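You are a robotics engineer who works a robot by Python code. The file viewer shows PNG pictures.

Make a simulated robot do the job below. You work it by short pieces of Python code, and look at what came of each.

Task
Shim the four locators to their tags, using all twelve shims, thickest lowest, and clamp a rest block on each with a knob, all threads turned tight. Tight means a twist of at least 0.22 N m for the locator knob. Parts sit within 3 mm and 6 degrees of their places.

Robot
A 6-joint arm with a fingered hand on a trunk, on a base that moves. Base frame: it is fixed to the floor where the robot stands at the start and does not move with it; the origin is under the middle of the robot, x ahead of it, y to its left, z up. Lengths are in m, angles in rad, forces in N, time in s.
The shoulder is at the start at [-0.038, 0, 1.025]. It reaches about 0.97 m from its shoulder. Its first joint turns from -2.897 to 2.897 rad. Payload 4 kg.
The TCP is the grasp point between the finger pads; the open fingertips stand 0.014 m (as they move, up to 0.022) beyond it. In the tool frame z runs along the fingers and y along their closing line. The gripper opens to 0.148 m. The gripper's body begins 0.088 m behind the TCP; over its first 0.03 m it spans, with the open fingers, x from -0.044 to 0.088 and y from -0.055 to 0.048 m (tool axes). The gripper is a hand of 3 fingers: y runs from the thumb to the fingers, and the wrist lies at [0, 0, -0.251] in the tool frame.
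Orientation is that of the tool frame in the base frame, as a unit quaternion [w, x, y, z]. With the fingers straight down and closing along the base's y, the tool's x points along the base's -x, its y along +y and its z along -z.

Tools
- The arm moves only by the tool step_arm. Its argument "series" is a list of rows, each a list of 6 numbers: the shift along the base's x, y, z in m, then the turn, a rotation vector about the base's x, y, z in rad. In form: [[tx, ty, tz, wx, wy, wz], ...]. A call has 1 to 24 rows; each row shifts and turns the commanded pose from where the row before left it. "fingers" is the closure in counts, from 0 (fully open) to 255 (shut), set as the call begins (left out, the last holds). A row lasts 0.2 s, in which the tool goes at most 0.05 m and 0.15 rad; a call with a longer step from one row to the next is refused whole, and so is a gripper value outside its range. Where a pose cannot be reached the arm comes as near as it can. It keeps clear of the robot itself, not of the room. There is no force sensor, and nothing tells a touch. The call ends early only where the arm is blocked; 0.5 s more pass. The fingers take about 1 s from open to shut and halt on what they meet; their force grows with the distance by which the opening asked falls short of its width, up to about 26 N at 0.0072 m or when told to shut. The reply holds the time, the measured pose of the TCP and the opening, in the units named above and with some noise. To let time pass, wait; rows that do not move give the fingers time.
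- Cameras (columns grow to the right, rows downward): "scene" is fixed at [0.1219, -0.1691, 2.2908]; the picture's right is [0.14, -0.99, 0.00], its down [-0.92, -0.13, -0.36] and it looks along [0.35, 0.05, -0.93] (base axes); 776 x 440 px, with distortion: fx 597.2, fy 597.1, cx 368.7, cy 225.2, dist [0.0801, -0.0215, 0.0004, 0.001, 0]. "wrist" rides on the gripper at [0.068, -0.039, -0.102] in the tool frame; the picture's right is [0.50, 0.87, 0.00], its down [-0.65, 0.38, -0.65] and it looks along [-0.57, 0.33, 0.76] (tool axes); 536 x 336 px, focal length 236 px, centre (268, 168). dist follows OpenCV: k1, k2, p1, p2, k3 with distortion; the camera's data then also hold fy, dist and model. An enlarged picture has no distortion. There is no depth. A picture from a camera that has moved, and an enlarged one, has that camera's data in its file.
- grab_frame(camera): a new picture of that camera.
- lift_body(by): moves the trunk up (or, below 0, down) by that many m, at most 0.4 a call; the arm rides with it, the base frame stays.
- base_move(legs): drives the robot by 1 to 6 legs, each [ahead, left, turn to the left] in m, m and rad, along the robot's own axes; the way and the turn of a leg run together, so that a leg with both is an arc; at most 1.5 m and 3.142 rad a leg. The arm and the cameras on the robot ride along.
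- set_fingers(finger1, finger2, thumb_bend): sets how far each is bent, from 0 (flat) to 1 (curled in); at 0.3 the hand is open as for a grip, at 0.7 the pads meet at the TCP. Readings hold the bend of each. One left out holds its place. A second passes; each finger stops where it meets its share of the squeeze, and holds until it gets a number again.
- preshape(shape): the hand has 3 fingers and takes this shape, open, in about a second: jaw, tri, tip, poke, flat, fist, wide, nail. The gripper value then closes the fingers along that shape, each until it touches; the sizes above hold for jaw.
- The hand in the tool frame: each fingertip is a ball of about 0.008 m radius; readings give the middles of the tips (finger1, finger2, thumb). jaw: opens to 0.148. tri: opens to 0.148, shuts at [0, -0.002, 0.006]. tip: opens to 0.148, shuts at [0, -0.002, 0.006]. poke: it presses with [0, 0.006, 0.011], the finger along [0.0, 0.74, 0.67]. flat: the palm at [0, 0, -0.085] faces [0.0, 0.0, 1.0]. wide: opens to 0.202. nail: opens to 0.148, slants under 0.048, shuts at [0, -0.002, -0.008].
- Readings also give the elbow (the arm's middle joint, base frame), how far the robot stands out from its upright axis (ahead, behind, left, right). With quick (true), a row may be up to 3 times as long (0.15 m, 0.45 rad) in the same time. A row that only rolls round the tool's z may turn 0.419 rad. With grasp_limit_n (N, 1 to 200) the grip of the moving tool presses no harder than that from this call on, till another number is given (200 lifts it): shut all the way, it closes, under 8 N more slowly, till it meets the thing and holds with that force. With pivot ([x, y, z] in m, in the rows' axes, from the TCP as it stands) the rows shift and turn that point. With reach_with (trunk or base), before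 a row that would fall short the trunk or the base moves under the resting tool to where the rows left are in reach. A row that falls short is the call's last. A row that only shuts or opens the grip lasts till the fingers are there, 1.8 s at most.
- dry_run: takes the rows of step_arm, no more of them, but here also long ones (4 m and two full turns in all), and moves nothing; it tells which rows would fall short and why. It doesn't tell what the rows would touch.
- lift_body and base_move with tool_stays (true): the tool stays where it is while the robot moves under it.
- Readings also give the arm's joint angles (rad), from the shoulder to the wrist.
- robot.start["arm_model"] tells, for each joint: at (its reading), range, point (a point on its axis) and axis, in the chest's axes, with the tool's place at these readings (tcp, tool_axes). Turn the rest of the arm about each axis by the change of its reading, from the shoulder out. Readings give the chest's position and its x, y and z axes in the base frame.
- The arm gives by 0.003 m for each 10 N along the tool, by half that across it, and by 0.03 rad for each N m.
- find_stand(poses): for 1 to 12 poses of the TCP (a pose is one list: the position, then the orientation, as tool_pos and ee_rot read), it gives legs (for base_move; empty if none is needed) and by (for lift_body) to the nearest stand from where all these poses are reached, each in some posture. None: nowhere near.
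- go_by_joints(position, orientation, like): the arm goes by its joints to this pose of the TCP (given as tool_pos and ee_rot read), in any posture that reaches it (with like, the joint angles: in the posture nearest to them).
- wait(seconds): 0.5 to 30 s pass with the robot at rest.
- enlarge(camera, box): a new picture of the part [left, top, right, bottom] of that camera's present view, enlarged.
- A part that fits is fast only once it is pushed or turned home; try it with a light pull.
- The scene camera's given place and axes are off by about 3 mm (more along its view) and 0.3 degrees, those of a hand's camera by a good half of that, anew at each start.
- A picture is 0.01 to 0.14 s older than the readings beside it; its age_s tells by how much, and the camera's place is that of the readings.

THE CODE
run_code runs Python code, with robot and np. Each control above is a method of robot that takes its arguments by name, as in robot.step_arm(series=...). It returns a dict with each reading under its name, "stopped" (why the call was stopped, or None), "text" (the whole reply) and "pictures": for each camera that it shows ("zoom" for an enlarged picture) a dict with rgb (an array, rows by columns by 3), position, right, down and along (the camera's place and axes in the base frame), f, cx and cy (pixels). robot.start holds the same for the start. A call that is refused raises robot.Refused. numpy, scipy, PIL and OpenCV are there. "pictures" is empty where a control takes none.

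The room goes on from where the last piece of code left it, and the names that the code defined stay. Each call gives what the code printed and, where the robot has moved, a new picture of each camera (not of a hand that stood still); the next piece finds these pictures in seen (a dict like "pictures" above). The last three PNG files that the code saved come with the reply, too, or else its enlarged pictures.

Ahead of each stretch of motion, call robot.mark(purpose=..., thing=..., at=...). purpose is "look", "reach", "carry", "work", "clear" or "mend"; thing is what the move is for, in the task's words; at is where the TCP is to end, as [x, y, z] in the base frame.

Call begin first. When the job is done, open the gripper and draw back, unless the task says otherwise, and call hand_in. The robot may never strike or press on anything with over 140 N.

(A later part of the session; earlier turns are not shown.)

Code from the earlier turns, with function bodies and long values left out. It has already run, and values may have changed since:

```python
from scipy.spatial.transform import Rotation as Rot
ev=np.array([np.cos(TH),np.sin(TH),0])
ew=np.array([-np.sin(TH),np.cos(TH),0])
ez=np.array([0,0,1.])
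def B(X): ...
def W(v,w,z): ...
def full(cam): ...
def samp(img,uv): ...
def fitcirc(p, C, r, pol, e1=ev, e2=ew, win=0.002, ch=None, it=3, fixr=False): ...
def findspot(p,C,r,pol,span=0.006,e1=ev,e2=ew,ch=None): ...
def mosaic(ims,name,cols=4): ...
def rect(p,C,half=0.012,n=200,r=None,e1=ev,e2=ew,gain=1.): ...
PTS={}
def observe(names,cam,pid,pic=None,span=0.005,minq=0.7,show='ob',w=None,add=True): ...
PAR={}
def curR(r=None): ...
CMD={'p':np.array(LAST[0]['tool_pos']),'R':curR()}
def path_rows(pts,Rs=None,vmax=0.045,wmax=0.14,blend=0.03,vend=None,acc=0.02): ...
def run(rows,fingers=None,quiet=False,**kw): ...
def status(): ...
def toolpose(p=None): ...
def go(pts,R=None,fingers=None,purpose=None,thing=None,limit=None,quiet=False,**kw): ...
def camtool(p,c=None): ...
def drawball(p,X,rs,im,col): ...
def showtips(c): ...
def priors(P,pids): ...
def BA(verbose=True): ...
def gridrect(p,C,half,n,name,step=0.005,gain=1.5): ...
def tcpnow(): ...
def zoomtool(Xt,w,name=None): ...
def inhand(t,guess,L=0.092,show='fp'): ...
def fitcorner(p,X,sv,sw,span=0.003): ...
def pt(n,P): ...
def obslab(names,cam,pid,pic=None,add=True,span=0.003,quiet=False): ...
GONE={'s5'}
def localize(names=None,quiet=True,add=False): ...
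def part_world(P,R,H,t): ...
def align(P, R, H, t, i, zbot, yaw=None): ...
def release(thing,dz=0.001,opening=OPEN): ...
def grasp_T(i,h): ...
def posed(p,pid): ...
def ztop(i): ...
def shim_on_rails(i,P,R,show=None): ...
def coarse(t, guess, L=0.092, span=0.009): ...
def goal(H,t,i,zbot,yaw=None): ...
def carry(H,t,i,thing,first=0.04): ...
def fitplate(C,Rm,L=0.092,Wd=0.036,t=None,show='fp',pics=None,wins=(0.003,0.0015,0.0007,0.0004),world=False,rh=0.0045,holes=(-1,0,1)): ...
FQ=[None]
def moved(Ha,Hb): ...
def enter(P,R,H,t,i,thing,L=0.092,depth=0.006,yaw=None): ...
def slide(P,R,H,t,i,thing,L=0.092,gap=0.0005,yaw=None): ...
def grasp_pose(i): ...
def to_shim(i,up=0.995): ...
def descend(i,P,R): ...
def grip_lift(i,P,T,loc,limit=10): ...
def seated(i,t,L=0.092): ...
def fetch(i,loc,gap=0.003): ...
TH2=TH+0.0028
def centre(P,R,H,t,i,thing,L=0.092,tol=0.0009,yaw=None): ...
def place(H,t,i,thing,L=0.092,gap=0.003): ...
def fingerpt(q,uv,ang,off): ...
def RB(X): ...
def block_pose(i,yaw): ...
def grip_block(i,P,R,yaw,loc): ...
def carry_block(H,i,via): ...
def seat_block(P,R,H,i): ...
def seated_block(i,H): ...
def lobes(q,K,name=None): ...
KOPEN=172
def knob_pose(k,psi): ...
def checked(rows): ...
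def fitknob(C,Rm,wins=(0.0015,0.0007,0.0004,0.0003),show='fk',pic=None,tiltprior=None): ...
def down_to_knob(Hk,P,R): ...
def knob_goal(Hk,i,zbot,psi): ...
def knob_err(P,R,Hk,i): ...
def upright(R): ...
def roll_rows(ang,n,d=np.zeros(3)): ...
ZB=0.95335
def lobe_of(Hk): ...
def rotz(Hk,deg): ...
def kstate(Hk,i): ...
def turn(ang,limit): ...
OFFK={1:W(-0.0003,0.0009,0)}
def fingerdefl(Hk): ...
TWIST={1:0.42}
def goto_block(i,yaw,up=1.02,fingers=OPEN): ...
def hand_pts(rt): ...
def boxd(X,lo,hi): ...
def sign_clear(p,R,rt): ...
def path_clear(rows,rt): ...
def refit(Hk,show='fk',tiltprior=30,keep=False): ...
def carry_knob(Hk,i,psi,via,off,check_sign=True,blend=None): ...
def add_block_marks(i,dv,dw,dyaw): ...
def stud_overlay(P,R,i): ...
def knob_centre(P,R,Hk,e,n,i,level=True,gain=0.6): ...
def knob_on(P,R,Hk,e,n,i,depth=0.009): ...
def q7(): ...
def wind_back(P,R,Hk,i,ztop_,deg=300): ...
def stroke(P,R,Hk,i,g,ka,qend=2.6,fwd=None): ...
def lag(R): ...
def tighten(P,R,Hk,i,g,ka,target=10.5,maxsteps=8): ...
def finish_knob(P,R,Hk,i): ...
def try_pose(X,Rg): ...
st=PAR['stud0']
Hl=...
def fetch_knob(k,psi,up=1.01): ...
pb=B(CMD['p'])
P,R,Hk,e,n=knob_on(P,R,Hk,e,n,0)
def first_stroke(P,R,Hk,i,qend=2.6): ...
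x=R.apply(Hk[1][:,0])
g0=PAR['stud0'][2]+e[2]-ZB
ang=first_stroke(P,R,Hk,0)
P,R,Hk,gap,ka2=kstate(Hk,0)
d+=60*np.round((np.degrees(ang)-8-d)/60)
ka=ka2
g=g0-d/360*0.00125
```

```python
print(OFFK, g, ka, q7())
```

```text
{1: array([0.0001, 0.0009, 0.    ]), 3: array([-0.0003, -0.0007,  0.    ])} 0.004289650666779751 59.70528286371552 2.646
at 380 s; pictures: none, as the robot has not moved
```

```python
OFFK[0]=W(-0.0002,0.0002,0); OFFK[2]=W(-0.0004,0,0)
print(OFFK, (P-CMD['p'])*1000)
for s in range(3):
    P,R,Hk,g,ka=stroke(P,R,Hk,0,g,ka)
    if lag(R)>7: print('lag high'); break
print(g,ka,q7())
```

```text
{1: array([0.0001, 0.0009, 0.    ]), 3: array([-0.0003, -0.0007,  0.    ]), 0: array([-0.0001,  0.0003,  0.    ]), 2: array([-0.0004,  0.0002,  0.    ])} [ 0.517  -0.6367  0.3902]
t 387.6 tcp [745.4 330.3 974.3] err [-2.7 -1.2 -2.9] rot err [-4.3  3.5  2.2] w 0.031 tips [[17.6, 11.0, 4.9], [-17.1, 11.7, 4.6], [0.1, -23.7, 5.1]] q7 2.616
loc ['L02', 'L10', 'L11'] res max 0.07 sd [0.29 0.12 0.5 ] corr [ 1.06  1.28 -0.32] tcp [746.24 331.65 975.25] vs cmd [-1.83  0.17 -1.95]
knob in hand [ 0.88 -1.33 -2.61] tilt [0.09 0.05] lobe -4.1 n 188 inl 178 (hole 48) rms 0.039
knob bottom vs stud top [ -0.07  -0.13 -11.53] top xy [-0.03 -0.09] tilt deg [0.09 0.1 ]
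GAP 2.51 mm, hand yaw lag 2.2 mrad, knob angle 5.0, lobe -4.1
   hand turned 299, knob turned 295, counted gap 3.27
t 395.4 tcp [747.1 331.3 973. ] err [-0.9 -0.2 -3.2] rot err [-0.4  2.9  4.7] w 0.032 tips [[17.1, 11.3, 4.5], [-16.5, 12.2, 5.2], [0.5, -21.4, 5.3]] q7 2.609
loc ['L02', 'L10', 'L11'] res max 0.07 sd [0.29 0.13 0.51] corr [ 1.04  1.03 -0.41] tcp [746.51 332.18 974.26] vs cmd [-1.57  0.7  -1.9 ]
knob in hand [ 1.1  -0.77 -2.52] tilt [-0.06 -0.03] lobe -13.7 n 184 inl 173 (hole 48) rms 0.037
knob bottom vs stud top [ -0.16  -0.08 -12.61] top xy [-0.14 -0.06] tilt deg [0.05 0.05]
GAP 1.43 mm, hand yaw lag 4.7 mrad, knob angle 14.7, lobe -13.7
   hand turned 304, knob turned 290, counted gap 2.26
t 403.7 tcp [747.5 330.  972.8] err [-0.5 -1.4 -2.3] rot err [ 0.9 -0.7  2.5] w 0.0299 tips [[17.1, 10.2, 6.1], [-18.0, 11.1, 5.1], [-0.9, -23.6, 5.1]] q7 2.604
loc ['L02', 'L10', 'L11'] res max 0.03 sd [0.25 0.12 0.41] corr [ 0.72  1.04 -0.66] tcp [746.82 331.   973.52] vs cmd [-1.25 -0.49 -1.61]
knob in hand [-0.03 -1.28 -2.73] tilt [-0.05 -0.14] lobe -2.6 n 184 inl 173 (hole 48) rms 0.039
knob bottom vs stud top [  0.04  -0.01 -13.14] top xy [ 0.02 -0.  ] tilt deg [-0.06  0.02]
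GAP 0.90 mm, hand yaw lag 2.5 mrad, knob angle 3.8, lobe -2.6
   hand turned 313, knob turned 311, counted gap 1.18
0.0011787263097175413 3.7590680297990247 2.604
at 404 s; pictures: scene, wrist, fk.png
```

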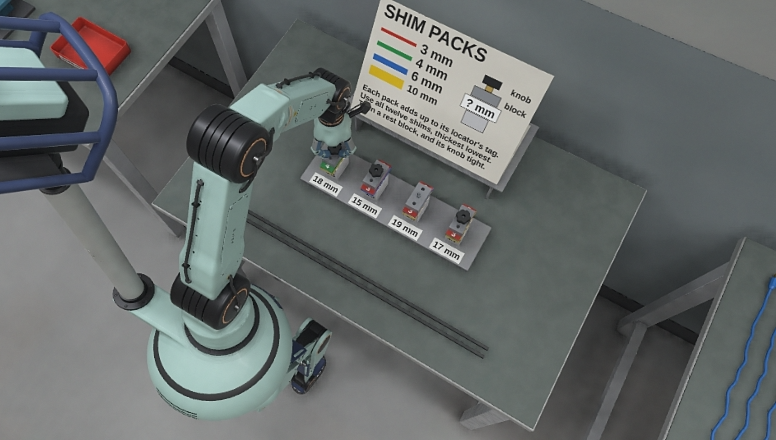

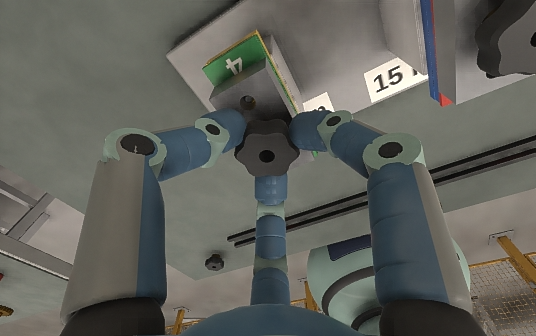

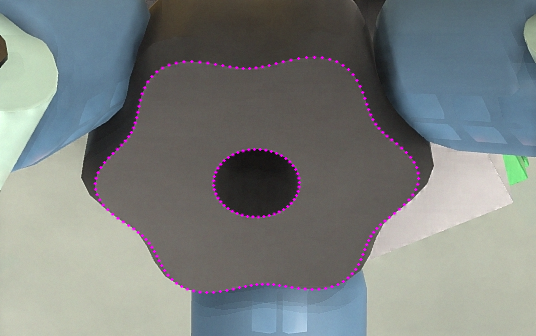

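```python
def stroke2(P,R,Hk,i,g,ka,back,qend=2.6,fwd=None):
    wind_back(P,R,Hk,i,ZB+g+0.022,deg=back)
    ang=qend-q7() if fwd is None else np.radians(fwd)
    turn(ang,200)
    P,R,Hk,gap,ka2=kstate((np.array([0,0,-0.0015]),Hk[1]),i)
    d=(ka-ka2)%60; d+=60*np.round((np.degrees(ang)-8-d)/60); g-=d/360*0.00125
    print('   hand turned %.0f, knob turned %.0f, counted gap %.2f'%(np.degrees(ang),d,g*1000)); fingerdefl(Hk)
    return P,R,Hk,g,ka2
P,R,Hk,g,ka=stroke2(P,R,Hk,0,g,ka,240,qend=2.6)
```

```text
t 410.7 tcp [748.6 329.5 972.2] err [ 0.5 -2.  -2.1] rot err [-1.5  2.4 -6.8] w 0.0317 tips [[17.8, 8.1, 5.2], [-18.4, 14.1, 5.0], [-1.0, -22.3, 3.2]] q7 2.616
loc ['L02', 'L10', 'L11'] res max 0.03 sd [0.28 0.12 0.47] corr [ 1.37  0.91 -0.91] tcp [749.   330.49 972.38] vs cmd [ 0.92 -1.   -1.9 ]
knob in hand [-1.39 -0.02 -3.23] tilt [-0.   -0.08] lobe -29.5 n 191 inl 187 (hole 48) rms 0.037
knob bottom vs stud top [  0.4   -0.02 -13.78] top xy [0.43 0.01] tilt deg [0.08 0.08]
GAP 0.26 mm, hand yaw lag -6.8 mrad, knob angle 30.0, lobe -29.5
   hand turned 243, knob turned 214, counted gap 0.44
finger side deflection mm [-1.9 -3.  -1. ] mean -1.97 radial [20.8 22.1 22.3]
at 411 s; pictures: scene, wrist, fk.png
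```

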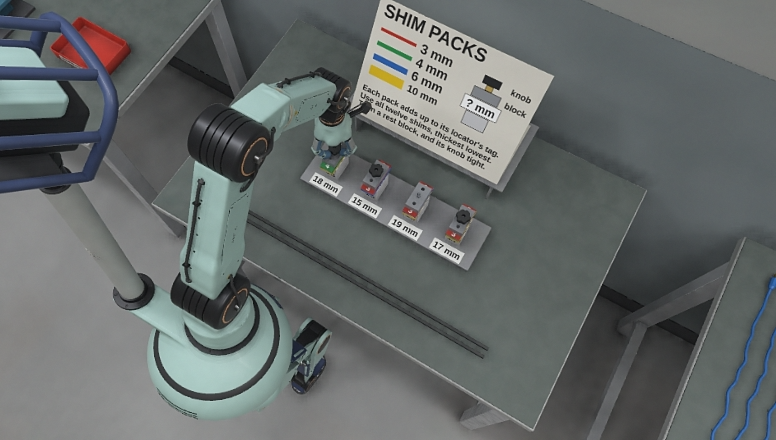

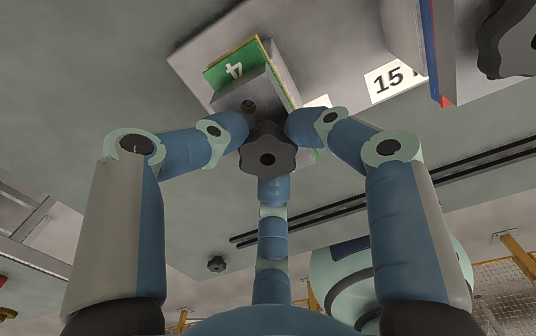

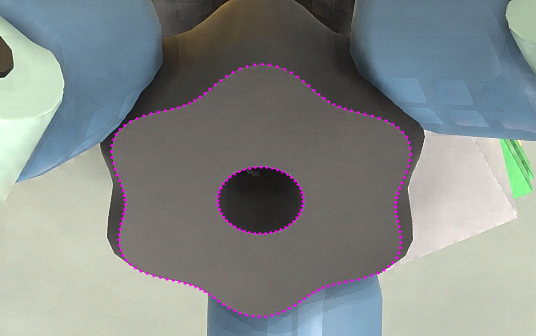

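```python
print('KOPEN',KOPEN)
y0=lag(R); a0=q7()
robot.mark(purpose='work',thing='knob',at=[float(a) for a in CMD['p']])
run([[0]*6],fingers=KOPEN)
P,R,Hk,gap,ka2=kstate(Hk,0); print('spring back',(y0-lag(R))/30,(q7()-a0)/0.03, 'ka',ka,ka2)
```

```text
KOPEN 172
t 412.0 tcp [747.1 332.8 973.2] err [-1.   1.3 -1.1] rot err [ 0.3  2.2 -0.5] w 0.0479 tips [[28.7, 15.9, 6.0], [-27.3, 16.0, 6.7], [0.0, -31.1, 6.0]] q7 2.615
loc ['h0_1', 'L02', 'L10', 'L11'] res max 0.21 sd [0.2  0.12 0.34] corr [ 1.28  0.5  -0.52] tcp [746.93 334.08 973.51] vs cmd [-1.14  2.59 -0.78]
knob in hand [ 2.43  0.29 -2.12] tilt [-0.15 -0.1 ] lobe -29.0 n 187 inl 183 (hole 48) rms 0.035
knob bottom vs stud top [  0.05   0.11 -13.77] top xy [0.05 0.15] tilt deg [-0.    0.11]
GAP 0.27 mm, hand yaw lag -0.3 mrad, knob angle 29.9, lobe -29.0
spring back -0.21437952802818389 -0.03333333333332966 ka 29.961606343997197 29.86761069424787
at 412 s; pictures: scene, wrist, fk.png
```

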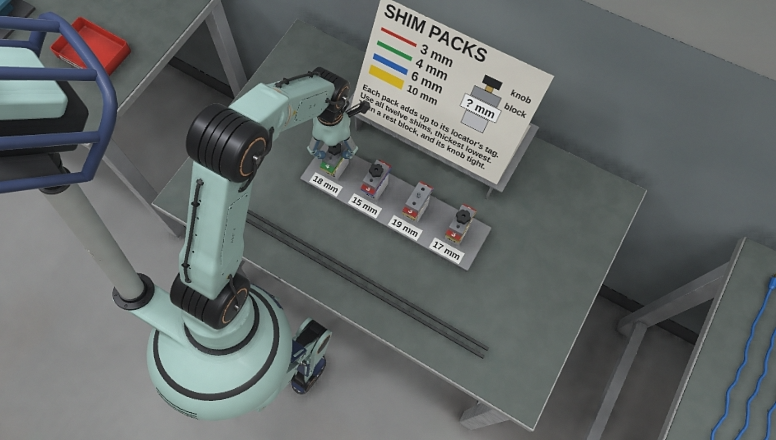

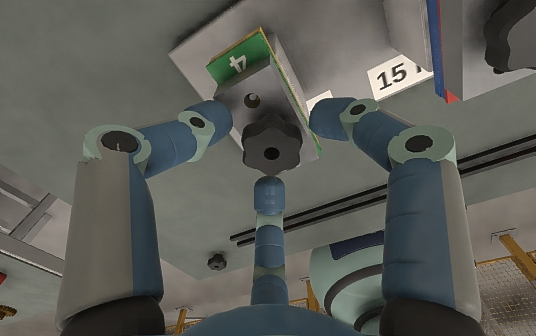

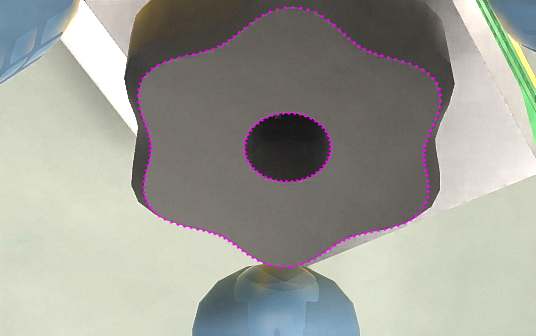

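```python
i=0
ang=np.radians(180-lobe_of(Hk)); n=int(np.ceil(ang/0.415))
d=W(0.0004,-0.001,0); d[2]=(ZB+0.0003+0.022-0.0014)-CMD['p'][2]; print(d)
robot.mark(purpose='work',thing='knob',at=[float(a) for a in CMD['p']+d])
run(roll_rows(-ang,n,d))
P,R,Hk,gap,ka=kstate(Hk,0)
print('free lag',lag(R), 'P-stud',(B(P)-np.array(PAR['stud0']))*1000)
```

```text
[-0.     -0.0011 -0.    ]
t 414.3 tcp [746.1 330.9 971.8] err [-2.4  0.4 -2.5] rot err [ 4.4 -0.8  3.7] w 0.0488 tips [[28.7, 15.9, 6.0], [-27.3, 16.0, 6.7], [0.4, -32.0, 6.1]] q7 -1.049
loc ['h0_-1', 'L01', 'L02', 'L11', 'L12', 'L21'] res max 0.08 sd [0.1  0.1  0.13] corr [ 0.72 -0.42  0.53] tcp [747.2  331.13 972.67] vs cmd [-1.28  0.65 -1.58]
knob in hand [ 0.14  0.72 -3.23] tilt [-0.    0.37] lobe 0.3 n 186 inl 173 (hole 44) rms 0.039
knob bottom vs stud top [ -0.46   0.12 -13.49] top xy [-0.45  0.13] tilt deg [0.01 0.02]
GAP 0.55 mm, hand yaw lag 3.6 mrad, knob angle 29.8, lobe 0.3
free lag 3.6208855522398404 P-stud [-0.6783 -0.5504  5.2776]
at 414 s; pictures: scene, wrist, fk.png
```

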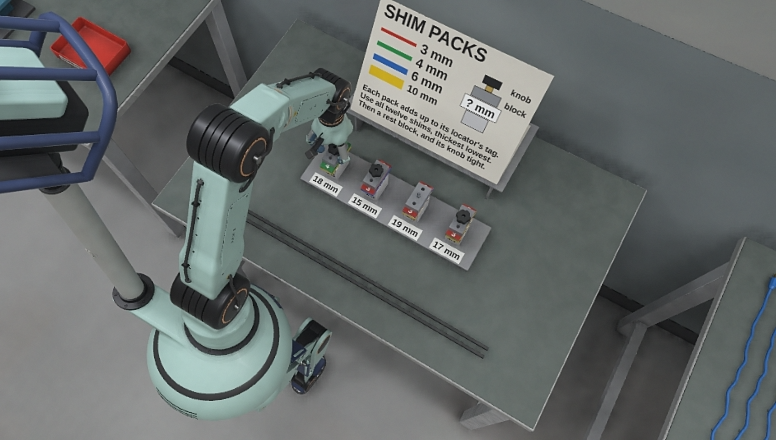

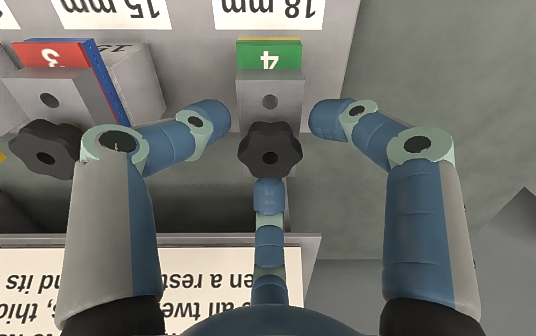

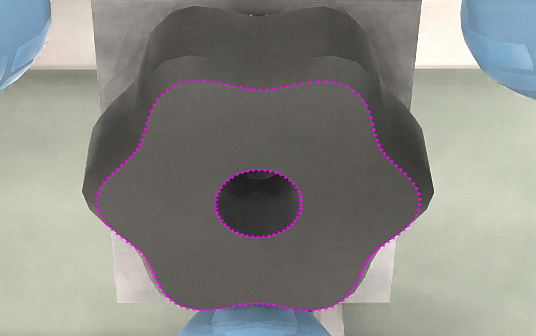

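```python
turn(np.radians(90),200)
P,R,Hk,gap,ka2=kstate((np.array([0,0,-0.0025]),Hk[1]),0)
d=(ka-ka2)%60; d+=60*np.round((90-8-d)/60); g-=d/360*0.00125; ka=ka2
print('knob turned',d,'counted',g*1000); fingerdefl(Hk)
```

```text
t 416.6 tcp [747.2 331.3 970.6] err [-1.3  0.8 -3.3] rot err [-5.8 -0.4  5.2] w 0.0294 tips [[20.0, 7.6, 5.0], [-17.7, 12.3, 5.0], [0.0, -19.7, 4.9]] q7 0.538
loc ['L00', 'L01', 'L12', 'L13'] res max 0.03 sd [0.11 0.11 0.17] corr [0.79 1.72 0.1 ] tcp [746.36 332.31 972.19] vs cmd [-2.12  1.83 -1.74]
knob in hand [ 0.49  1.25 -3.5 ] tilt [-0.29  0.09] lobe -9.5 n 188 inl 175 (hole 48) rms 0.036
knob bottom vs stud top [ -0.11   0.45 -13.69] top xy [-0.19  0.45] tilt deg [-0.21 -0.01]
GAP 0.35 mm, hand yaw lag 5.2 mrad, knob angle 9.7, lobe -9.5
knob turned 80.12148172167406 counted 0.15817442288602782
finger side deflection mm [-3.4 -1.8  0. ] mean -1.74 radial [20.5 21.3 21. ]
at 417 s; pictures: scene, wrist, fk.png
```

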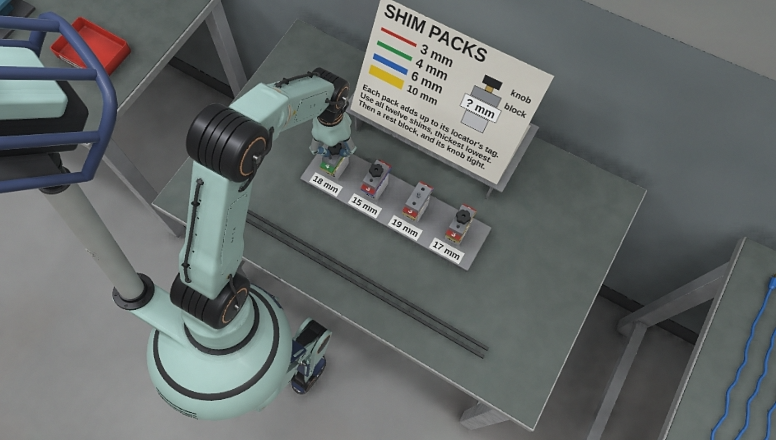

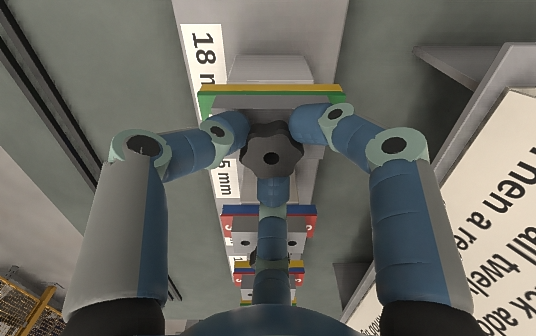

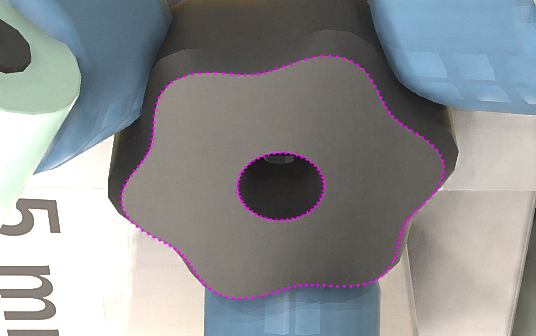

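```python
P,R,Hk,g,ka=tighten(P,R,Hk,0,g,ka,target=13.5,maxsteps=5)
```

```text
loc ['stud2', 'h2_-1', 'L00', 'L01'] res max 0.07 sd [0.11 0.13 0.15] corr [-0.24  0.62  0.24] tcp [746.82 332.77 971.97] vs cmd [-1.66  2.29 -1.87]
knob in hand [ 0.5   1.18 -3.47] tilt [0.02 0.1 ] lobe -13.0 n 188 inl 176 (hole 48) rms 0.040
knob bottom vs stud top [  0.03   0.35 -13.94] top xy [-0.02  0.37] tilt deg [-0.14  0.06]
GAP 0.10 mm, hand yaw lag 12.0 mrad, knob angle 45.6, lobe -13.0
   step 28 knob turned 24.1 counted gap 0.07 q7 1.018
finger side deflection mm [-2.7 -1.8  0. ] mean -1.49 radial [20.5 21.3 20.9]
loc ['L00', 'L01', 'L13'] res max 0.05 sd [0.13 0.13 0.19] corr [ 0.07  0.57 -0.83] tcp [746.94 333.03 971.74] vs cmd [-1.53  2.54 -2.05]
knob in hand [ 0.66  1.12 -3.49] tilt [0.18 0.08] lobe -15.5 n 184 inl 172 (hole 48) rms 0.038
knob bottom vs stud top [  0.08   0.45 -14.16] top xy [0.05 0.52] tilt deg [-0.08  0.18]
GAP -0.12 mm, hand yaw lag 18.8 mrad, knob angle 35.1, lobe -15.5
   step 13 knob turned 10.4 counted gap 0.04 q7 1.243
finger side deflection mm [-0.5 -2.4  0. ] mean -0.96 radial [19.8 21.3 20.8]
at 419 s; pictures: scene, wrist, fk.png
```

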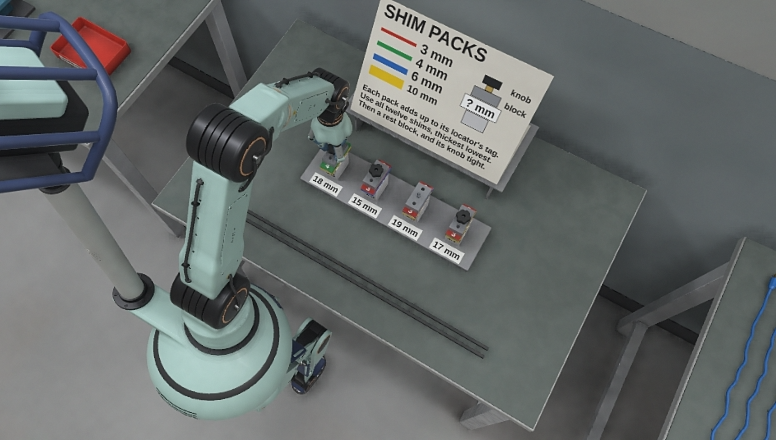

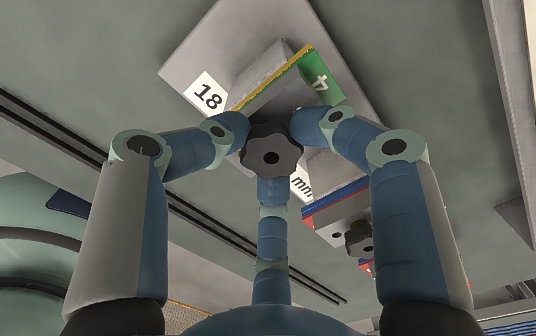

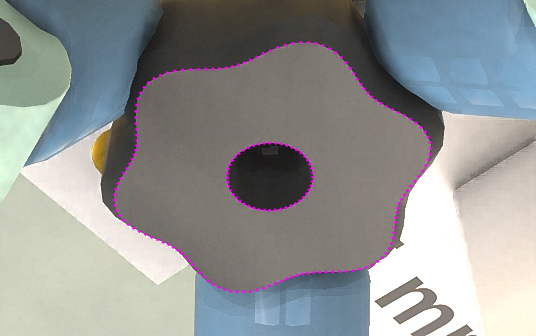

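```python
P,R,Hk,ka=finish_knob(P,R,Hk,0)
GONE.add('stud0')
print(TWIST)
```

```text
t 420.1 tcp [747.1 331.1 971.9] err [-1.4  0.6 -1.9] rot err [-2.2 -3.6  4.2] w 0.0558 tips [[31.4, 17.8, 5.8], [-30.3, 17.6, 6.4], [0.3, -35.8, 5.9]] q7 1.257
loc ['h0_1', 'L00', 'L01', 'L13'] res max 0.21 sd [0.13 0.16 0.22] corr [-1.04  0.54  0.07] tcp [746.03 332.37 972.98] vs cmd [-2.45  1.88 -0.81]
knob in hand [ 1.61  0.91 -2.64] tilt [0.2  0.21] lobe -16.8 n 183 inl 177 (hole 48) rms 0.037
knob bottom vs stud top [ -0.02   0.36 -13.75] top xy [-0.05  0.35] tilt deg [-0.07 -0.03]
GAP 0.29 mm, hand yaw lag 4.1 mrad, knob angle 35.6, lobe -16.8
twist from spring-back 0.49 N m (joint reading 0.47)
{1: 0.42, 3: np.float64(0.4383381914583382), 0: np.float64(0.49009535392460635)}
at 420 s; pictures: scene, wrist, fk.png
```

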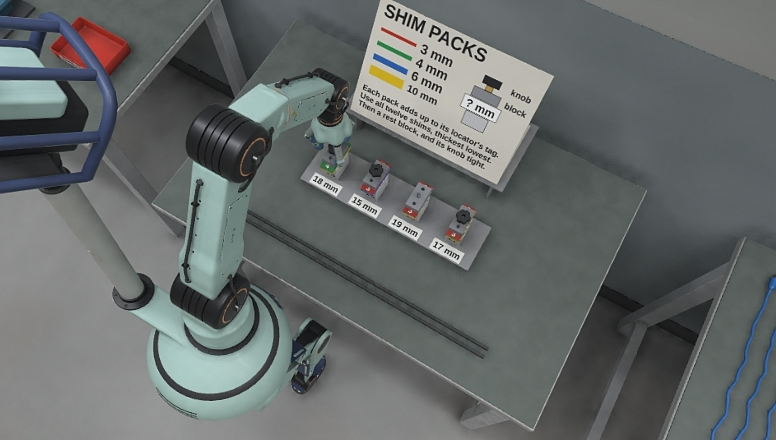

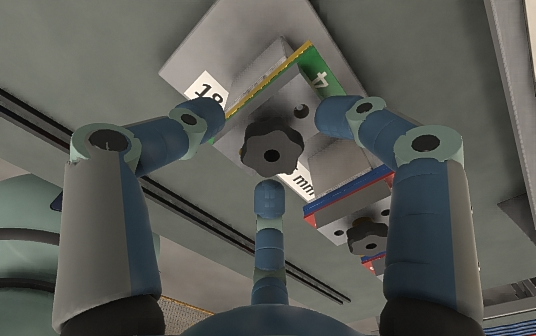

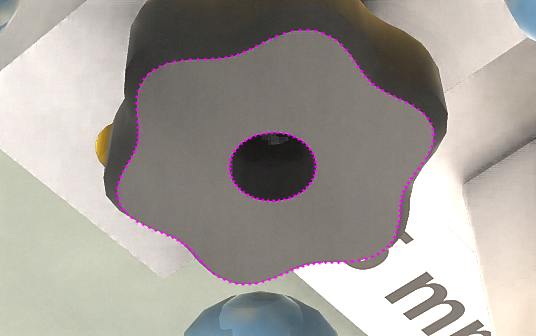

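```python
print(PTS['k0'], B(PTS['k0'][0]), PAR.get('k0'))
for psi in [45,-15,-75,-135,165,105]:
    T,Rg=knob_pose(0,psi)
    print(psi, np.degrees((Rg*CMD['R'].inv()).as_rotvec()).round(1), B(T).round(4))
```

```text
(array([0.677 , 0.3568, 0.8623]), 0.0042, 1) [0.4868 0.5904 0.8623] [0.4868 0.5904]
45 [   0.2    0.  -153.6] [0.4868 0.5904 0.8612]
-15 [ -0.2   0.1 146.4] [0.4868 0.5904 0.8612]
-75 [-0.1  0.1 86.4] [0.4868 0.5904 0.8612]
-135 [-0.   0.1 26.4] [0.4868 0.5904 0.8612]
165 [  0.    0.1 -33.6] [0.4868 0.5904 0.8612]
105 [  0.1   0.1 -93.6] [0.4868 0.5904 0.8612]
at 420 s; pictures: none, as the robot has not moved
```

```python
T,Rg=knob_pose(0,-75); up=1.01; pb=B(CMD['p']); b=B(T)
rows=path_rows([W(pb[0],pb[1],up+0.012),W(0.3*pb[0]+0.7*b[0],0.25*pb[1]+0.75*b[1],up),T+ez*0.075,T+ez*0.03],Rg,blend=[0.03,0.07,0.035],acc=0.017,vend=0.006,wmax=0.125)
print(len(rows), path_clear(rows,0.04).round())
print(robot.dry_run(series=rows)['text'])
print([k for k in PTS if k not in GONE])
```

```text
15 [ 62.  76. 101. 128. 159. 192. 228. 266. 289. 310. 329. 348. 356. 356. 356.]
every row is in reach
fingertips at the last pose, as now bent (base frame): [[0.698, 0.386, 0.884], [0.689, 0.325, 0.884], [0.64, 0.362, 0.884]]
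['s0_-1', 's0_0', 's0_1', 's1_-1', 's1_0', 's1_1', 's2_-1', 's2_0', 's2_1', 's3_-1', 's3_0', 's3_1', 's4_-1', 's4_0', 's4_1', 's5_-1', 's5_0', 's5_1', 's6_-1', 's6_0', 's6_1', 's7_-1', 's7_0', 's7_1', 's8_-1', 's8_0', 's8_1', 's9_-1', 's9_0', 's9_1', 's10_-1', 's10_0', 's10_1', 's11_-1', 's11_0', 's11_1', 'k0', 'b0_-1', 'b0_0', 'b0_1', 'b1_-1', 'b1_0', 'b1_1', 'b2_-1', 'b2_0', 'b2_1', 'b3_-1', 'b3_0', 'b3_1', 'stud2', 'L00', 'L01', 'L02', 'L03', 'L10', 'L11', 'L12', 'L13', 'L20', 'L21', 'L22', 'L23', 'L30', 'L31', 'L32', 'L33', 'h3_-1', 'h3_1', 'h2_-1', 'h2_1', 'h0_-1', 'h0_1']
at 420 s; pictures: scene, wrist
```

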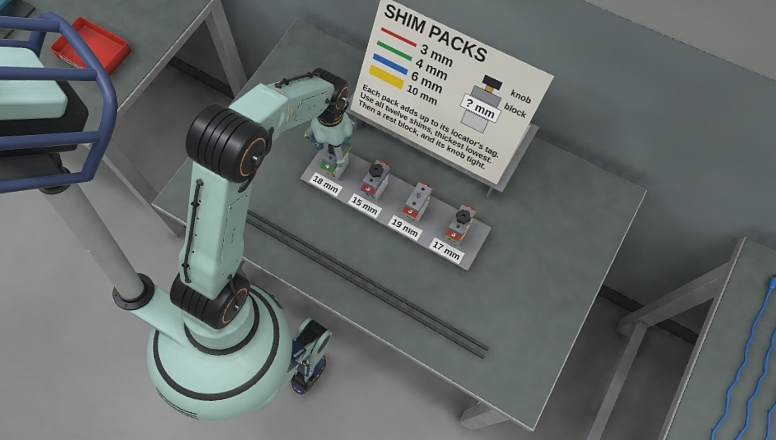

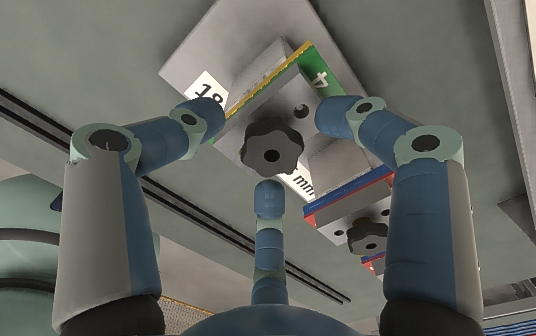

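```python
Hk=fetch_knob(0,-75)
```

```text
t 423.7 tcp [484.8 590.6 888.8] err [-2.   0.2 -2.4] rot err [-0.  -3.6  5.6] w 0.0586 tips [[32.5, 18.3, 5.9], [-31.9, 19.5, 6.4], [0.0, -37.2, 5.5]] q7 0.949
loc ['k0'] res max 0.01 sd [0.18 0.32 0.53] corr [ 0.96  0.68 -0.08] tcp [485.4  590.62 889.13] vs cmd [-1.44  0.22 -2.1 ]
knob in hand [-0.58  1.24 26.84] tilt [-0.05  0.01] lobe 0.1 n 186 inl 174 (hole 48) rms 0.035
t 424.8 tcp [485.7 591.  862.8] err [-2.2  0.8 -0.5] rot err [-1.  -2.7  8.1] w 0.0501 tips [[30.0, 16.6, 5.8], [-28.5, 17.2, 6.9], [0.0, -32.7, 5.7]] q7 1.014
loc ['k0'] res max 0.02 sd [0.21 0.44 0.61] corr [1.54 0.89 0.59] tcp [487.89 591.15 863.  ] vs cmd [-0.02  0.92 -0.32]
knob in hand [-0.17 -1.4   0.27] tilt [-0.04  0.06] lobe 0.7 n 181 inl 165 (hole 48) rms 0.038
t 426.1 tcp [485.7 591.  862.6] err [-2.3  0.8 -0.7] rot err [-1.1 -2.7  8.2] w 0.0312 tips [[19.0, 10.0, 6.1], [-21.6, 11.5, 5.3], [0.4, -22.7, 5.2]] q7 1.016
knob in hand [-0.43  0.81 -0.52] tilt [-0.41  0.1 ] lobe 1.0 n 187 inl 174 (hole 48) rms 0.037
t 427.3 tcp [487.  591.1 877. ] err [-0.9  0.9 -1.3] rot err [-0.  -4.7  7.9] w 0.0314 tips [[19.0, 10.0, 6.1], [-21.6, 11.5, 5.3], [0.4, -22.7, 5.2]] q7 0.972
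knob in hand [-0.31  0.82 -0.78] tilt [ 0.2  -0.04] lobe 1.0 n 186 inl 170 (hole 48) rms 0.038
at 427 s; pictures: scene, wrist, fk.png
```

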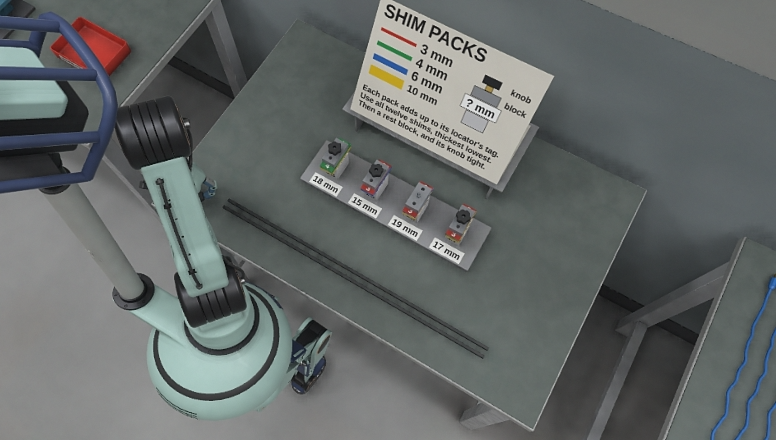

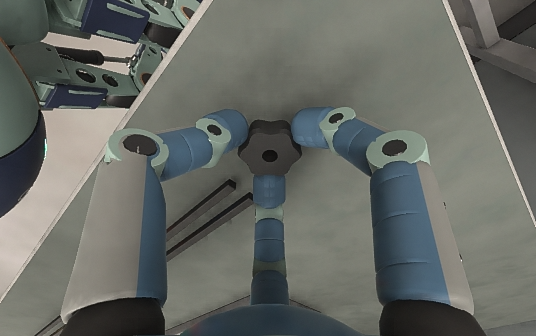

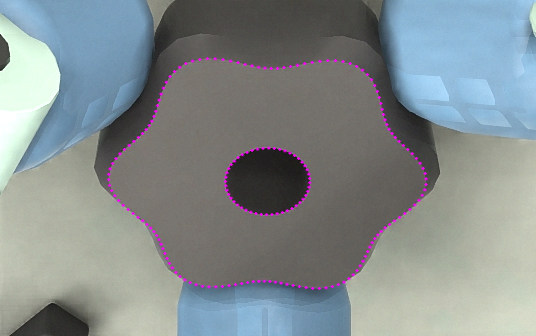

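```python
P,R,Hk,e,n=carry_knob(Hk,2,33,[W(0.505,0.56,0.95),W(0.65,0.28,1.03)],W(-0.0008,0,-0.001),blend=[0.05,0.09])
print(q7())
```

```text
clear [356. 344. 322. 293. 265. 241. 221. 204. 191. 176. 161. 146. 130. 115. 104.  94.  93.]
t 431.1 tcp [747.7  91.1 993.3] err [-1.5  0.4 -0.3] rot err [3.1 1.4 4.1] w 0.0305 tips [[19.1, 9.2, 4.9], [-21.6, 11.5, 5.3], [0.2, -21.8, 5.0]] q7 -2.688
loc ['h2_-1', 'h0_-1', 'h0_1', 'L13', 'L20'] res max 0.12 sd [0.12 0.11 0.17] corr [-1.51 -0.07 -0.09] tcp [747.95  91.49 994.22] vs cmd [-1.25  0.8   0.62]
knob in hand [-1.12  0.98 -0.86] tilt [-0.68 -0.19] lobe 0.5 n 168 inl 160 (hole 48) rms 0.038
knob bottom vs stud top [-0.21  1.31  5.7 ] top xy [0.13 1.38] tilt deg [0.89 0.18]
-2.688
at 431 s; pictures: scene, wrist, fk.png
```

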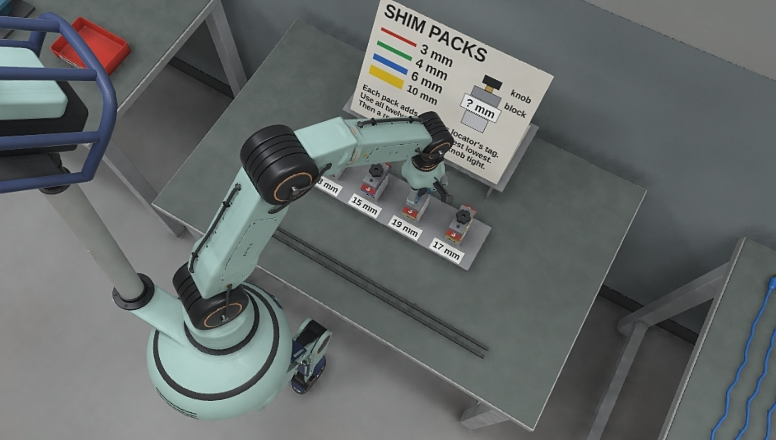

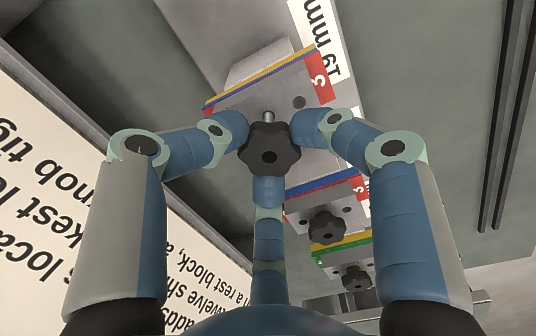

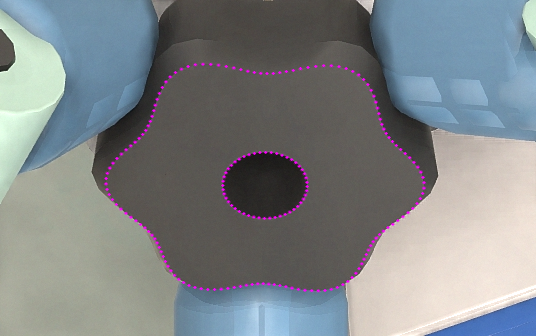

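```python
GONE.add('stud2')
P,R,Hk,e,n=knob_centre(P,R,Hk,e,n,2)
print(e*1000)
if np.linalg.norm(e[:2])<0.001:
    P,R,Hk,e,n=knob_on(P,R,Hk,e,n,2)
    g0=PAR['stud2'][2]+e[2]-ZB; print('g0',g0*1000, 'off', B(P-CMD['p'])*1000)
```

```text
t 431.7 tcp [746.8  91.7 989.4] err [-2.2  1.8 -0.5] rot err [ 1.2 -1.5  5. ] w 0.0304 tips [[18.1, 9.8, 4.9], [-21.6, 11.5, 5.3], [0.2, -21.8, 5.0]] q7 -2.704
loc ['h0_1', 'L13', 'L20'] res max 0.08 sd [0.14 0.14 0.19] corr [0.99 0.25 0.37] tcp [747.52  90.92 989.93] vs cmd [-1.48  1.08  0.03]
knob in hand [-1.2   1.07 -0.82] tilt [-0.66  0.01] lobe 0.9 n 167 inl 157 (hole 48) rms 0.041
knob bottom vs stud top [-0.18  0.82  1.38] top xy [-0.29  0.92] tilt deg [-0.29  0.26]
t 432.2 tcp [747.5  89.4 988. ] err [-1.8  0.4 -1.9] rot err [ 4.5 -1.   2.7] w 0.0304 tips [[18.1, 9.8, 4.9], [-21.6, 11.5, 5.3], [0.2, -21.8, 5.0]] q7 -2.709
loc ['h0_1', 'L13', 'L20'] res max 0.29 sd [0.35 0.19 0.29] corr [1.32 0.02 0.85] tcp [748.23  90.28 989.59] vs cmd [-1.04  1.28 -0.31]
knob in hand [-1.28  1.17 -0.83] tilt [-0.64  0.  ] lobe 1.9 n 168 inl 163 (hole 48) rms 0.041
knob bottom vs stud top [0.45 0.49 1.05] top xy [0.44 0.41] tilt deg [-0.01 -0.22]
[0.6008 0.2807 1.0491]
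t 433.3 tcp [746.8  89.6 979.5] err [-2.2  1.  -0.3] rot err [ 2.8 -1.   3.8] w 0.0304 tips [[18.1, 9.8, 4.9], [-21.1, 11.1, 4.4], [0.2, -21.8, 5.0]] q7 -2.712
loc ['h0_1', 'L11', 'L13', 'L20'] res max 0.26 sd [0.18 0.17 0.23] corr [ 0.13 -0.66 -0.62] tcp [747.68  89.6  980.27] vs cmd [-1.24  0.99  0.43]
knob in hand [-1.33  1.05 -0.91] tilt [-0.83  0.14] lobe 2.0 n 166 inl 162 (hole 48) rms 0.041
knob bottom vs stud top [-0.05 -0.38 -8.18] top xy [-0.02 -0.34] tilt deg [0.1  0.11]
g0 5.851704631433363 off [-1.2385  0.9899  0.4284]
at 433 s; pictures: scene, wrist, fk.png
```

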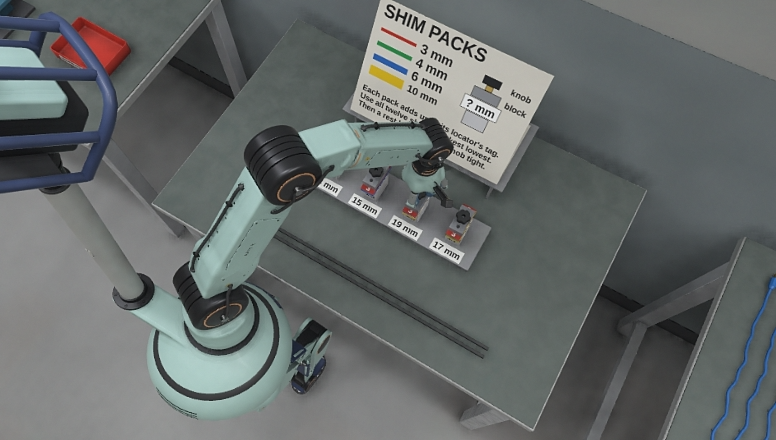

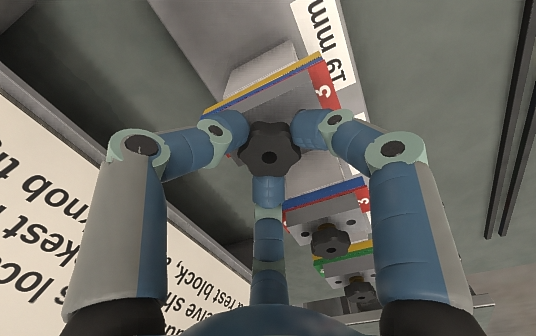

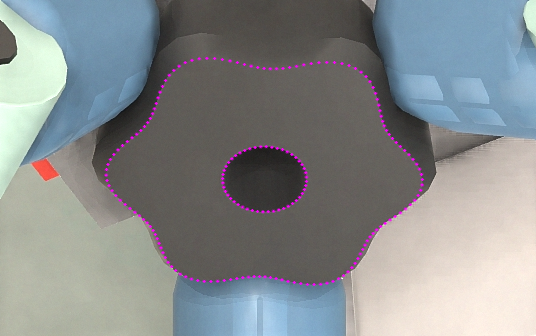

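```python
robot.mark(purpose='work',thing='knob',at=[float(a) for a in CMD['p']-ez*0.001])
run([[0,0,-0.001,0,0,0]])
P,R=localize(); Hk=refit(Hk,keep=True,tiltprior=None); e,n=knob_err(P,R,Hk,2)
g0=PAR['stud2'][2]+e[2]-ZB; print('g0',g0*1000)
x=R.apply(Hk[1][:,0]); ka=np.degrees(np.arctan2(x@ew,x@ev))%60
if e[2]<-0.0080 and np.linalg.norm(e[:2])<0.001:
    ang=first_stroke(P,R,Hk,2)
    P,R,Hk,gap,ka2=kstate((np.array([0,0,-0.0015]),Hk[1]),2)
    d=(ka-ka2)%60; d+=60*np.round((np.degrees(ang)-8-d)/60); g=g0-d/360*0.00125; ka=ka2
    print('hand turned',np.degrees(ang),'knob',d,'counted',g*1000); fingerdefl(Hk)
```

```text
t 433.7 tcp [746.7  89.6 979.4] err [-2.2  1.   0.6] rot err [ 2.3 -1.8  3.9] w 0.0305 tips [[18.1, 9.8, 4.9], [-20.4, 12.5, 4.5], [0.2, -21.8, 5.0]] q7 -2.712
loc ['h0_1', 'L11', 'L13', 'L20'] res max 0.25 sd [0.18 0.17 0.23] corr [ 0.21 -0.73 -0.64] tcp [747.7   89.53 980.15] vs cmd [-1.22  0.92  1.31]
knob in hand [-1.37  1.13 -1.03] tilt [-0.77  0.06] lobe 1.9 n 169 inl 161 (hole 48) rms 0.039
knob bottom vs stud top [-0.02 -0.34 -8.18] top xy [-0.   -0.33] tilt deg [0.04 0.04]
g0 5.852176044062518
t 437.0 tcp [750.5  89.9 977. ] err [ 0.4  0.1 -0.8] rot err [ 0.5 -2.3 -2.8] w 0.0313 tips [[18.4, 9.7, 5.2], [-20.3, 10.9, 5.1], [0.9, -20.0, 4.7]] q7 2.627
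loc ['h0_-1', 'L22', 'L23', 'L30', 'L31'] res max 0.14 sd [0.19 0.12 0.18] corr [0.74 0.51 0.07] tcp [750.27  90.17 977.85] vs cmd [0.15 0.33 0.07]
knob in hand [-1.06  1.76 -2.11] tilt [-0. -0.] lobe -1.5 n 179 inl 164 (hole 48) rms 0.041
knob bottom vs stud top [ 0.33 -0.31 -9.42] top xy [ 0.32 -0.27] tilt deg [-0.02  0.09]
GAP 4.61 mm, hand yaw lag -0.5 mrad, knob angle 30.1, lobe -1.5
hand turned 304.3551807734933 knob 301.19239790367635 counted 4.806369106896975
finger side deflection mm [-0.8  0.7  0.9] mean 0.27 radial [21.  21.3 21.8]
at 437 s; pictures: scene, wrist, fk.png
```

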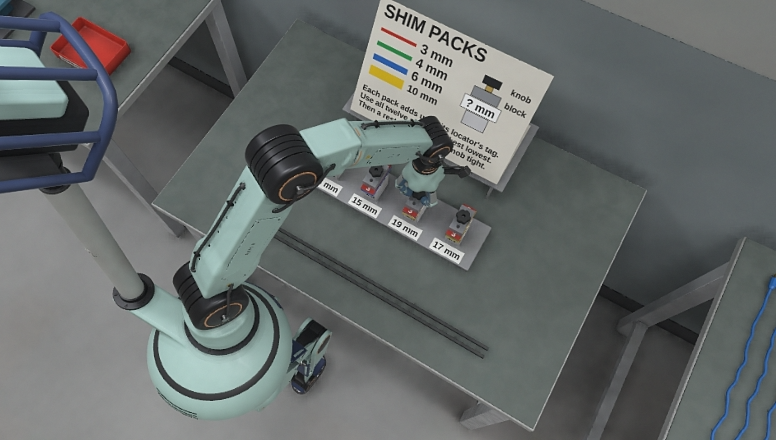

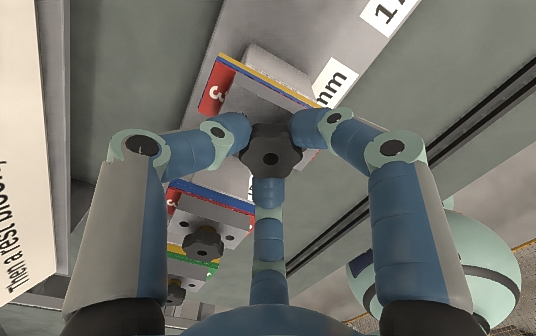

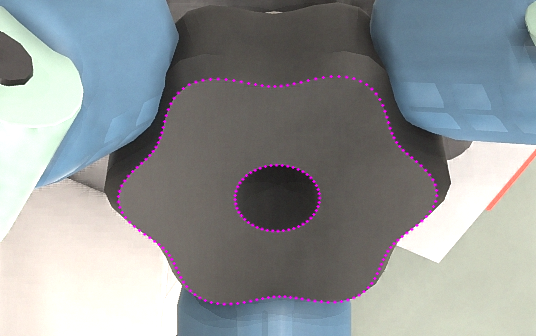

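```python
OFFK[2]=W(-0.0007,0.0006,0)
for s in range(3):
    P,R,Hk,g,ka=stroke(P,R,Hk,2,g,ka)
    if lag(R)>8: print('lag high'); break
print(g,ka,q7())
```

```text
t 444.5 tcp [747.9  89.9 975.2] err [-1.  -1.  -2.5] rot err [-0.8 -3.9 -1.6] w 0.0293 tips [[17.0, 10.0, 5.4], [-18.7, 11.4, 5.0], [0.1, -21.8, 6.0]] q7 2.609
loc ['h0_-1', 'L22', 'L23', 'L30', 'L31'] res max 0.14 sd [0.22 0.12 0.2 ] corr [ 1.7  -0.26  0.51] tcp [748.    90.52 976.34] vs cmd [-0.92 -0.42 -1.37]
knob in hand [-0.89 -0.41 -2.8 ] tilt [ 0.01 -0.02] lobe -12.7 n 177 inl 165 (hole 48) rms 0.039
knob bottom vs stud top [  0.23  -0.19 -10.24] top xy [ 0.19 -0.13] tilt deg [-0.11  0.15]
GAP 3.79 mm, hand yaw lag 1.1 mrad, knob angle 42.3, lobe -12.7
   hand turned 301, knob turned 288, counted gap 3.81
t 453.0 tcp [747.1  88.7 973.2] err [-1.9 -2.3 -3.5] rot err [ 1.2 -0.5 -1.1] w 0.0296 tips [[15.2, 9.7, 5.0], [-18.5, 11.3, 5.4], [-0.1, -23.3, 5.8]] q7 2.608
loc ['h0_-1', 'L22', 'L23', 'L30', 'L31'] res max 0.09 sd [0.15 0.11 0.18] corr [0.96 1.43 0.33] tcp [746.84  90.03 975.23] vs cmd [-2.08 -0.91 -1.44]
knob in hand [-1.28 -1.68 -2.7 ] tilt [-0.02  0.01] lobe -4.2 n 178 inl 165 (hole 46) rms 0.041
knob bottom vs stud top [  0.29  -0.28 -11.47] top xy [ 0.32 -0.25] tilt deg [0.07 0.06]
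GAP 2.57 mm, hand yaw lag -0.8 mrad, knob angle 33.6, lobe -4.2
   hand turned 313, knob turned 309, counted gap 2.74
t 461.1 tcp [747.3  89.  971.4] err [-1.6 -1.9 -4.2] rot err [ 2.3 -0.6 -0.4] w 0.0288 tips [[17.2, 9.9, 4.9], [-18.2, 12.3, 6.0], [-0.5, -22.1, 6.0]] q7 2.611
loc ['h0_-1', 'L10', 'L22', 'L23', 'L30'] res max 0.06 sd [0.13 0.1  0.14] corr [ 1.73  0.36 -1.25] tcp [747.36  90.27 973.51] vs cmd [-1.56 -0.68 -2.12]
knob in hand [-1.09 -1.06 -3.5 ] tilt [-0.11  0.08] lobe -3.0 n 181 inl 167 (hole 48) rms 0.040
knob bottom vs stud top [  0.21  -0.24 -12.38] top xy [ 0.22 -0.2 ] tilt deg [0.01 0.1 ]
GAP 1.66 mm, hand yaw lag -0.4 mrad, knob angle 32.3, lobe -3.0
   hand turned 304, knob turned 301, counted gap 1.69
0.0016887448683579572 32.26572839780199 2.611
at 461 s; pictures: scene, wrist, fk.png
```

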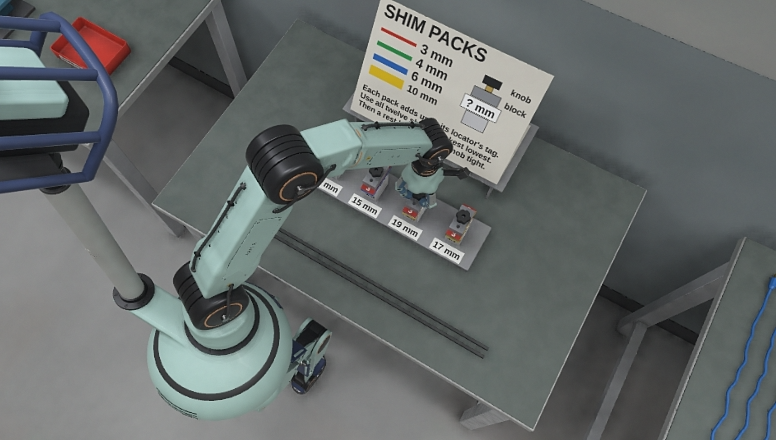

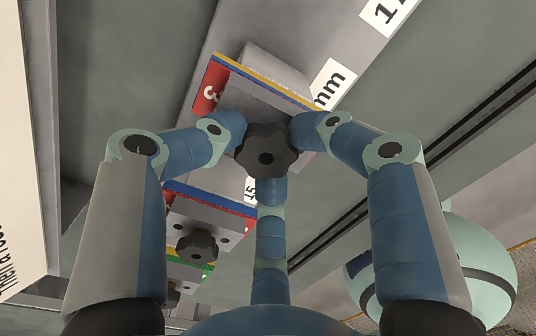

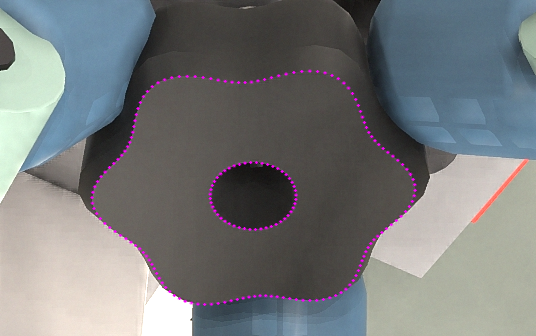

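```python
P,R,Hk,g,ka=stroke(P,R,Hk,2,g,ka)
print('lag',lag(R))
if lag(R)<6:
    fwd=(g-0.00025)/0.00125*360+10; print('fwd',fwd)
    P,R,Hk,g,ka=stroke2(P,R,Hk,2,g,ka,240,fwd=fwd)
print(g,ka,q7())
```

```text
t 469.3 tcp [748.3  89.6 971.1] err [-0.6 -1.3 -3.5] rot err [-1.5  4.2 -3.3] w 0.0294 tips [[16.8, 8.3, 5.7], [-17.8, 12.0, 4.8], [0.7, -21.7, 4.8]] q7 2.611
loc ['h0_-1', 'L10', 'L22', 'L23', 'L30', 'L31'] res max 0.27 sd [0.41 0.16 0.21] corr [ 1.62  0.98 -0.17] tcp [748.46  91.07 972.84] vs cmd [-0.46  0.12 -1.75]
knob in hand [-0.42 -0.18 -3.2 ] tilt [0.04 0.3 ] lobe -16.9 n 179 inl 168 (hole 47) rms 0.037
knob bottom vs stud top [  0.43  -0.11 -13.35] top xy [ 0.43 -0.05] tilt deg [0.01 0.14]
GAP 0.69 mm, hand yaw lag -1.1 mrad, knob angle 46.6, lobe -16.9
   hand turned 303, knob turned 286, counted gap 0.70
lag -1.0839608161503906
fwd 138.65695120456283
t 475.4 tcp [750.2  95.8 967.2] err [ 1.3  4.9 -7. ] rot err [0.7 8.5 6.2] w 0.0241 tips [[11.0, -12.5, -2.1], [2.1, 23.7, -1.1], [-0.1, -16.8, 3.0]] q7 0.55
loc ['h3_-1', 'L12', 'L13', 'L20', 'L21'] res max 0.09 sd [0.1  0.11 0.13] corr [0.59 0.61 0.17] tcp [748.96  96.73 968.23] vs cmd [ 0.05  5.78 -5.94]
knob in hand [ 3.56  0.82 -2.67] tilt [0.01 0.  ] lobe -29.2 n 33 inl 22 (hole 1) rms 0.031
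knob bottom vs stud top [  4.06   6.11 -18.53] top xy [4.3  6.15] tilt deg [0.62 0.1 ]
GAP -4.49 mm, hand yaw lag 6.3 mrad, knob angle 57.5, lobe -29.2
   hand turned 139, knob turned 109, counted gap 0.32
finger side deflection mm [-16.3 -21.6  -0.1] mean -12.67 radial [15.3 22.9 18. ]
0.0003179889553772141 57.48802545934801 0.55
at 475 s; pictures: scene, wrist, fk.png
```

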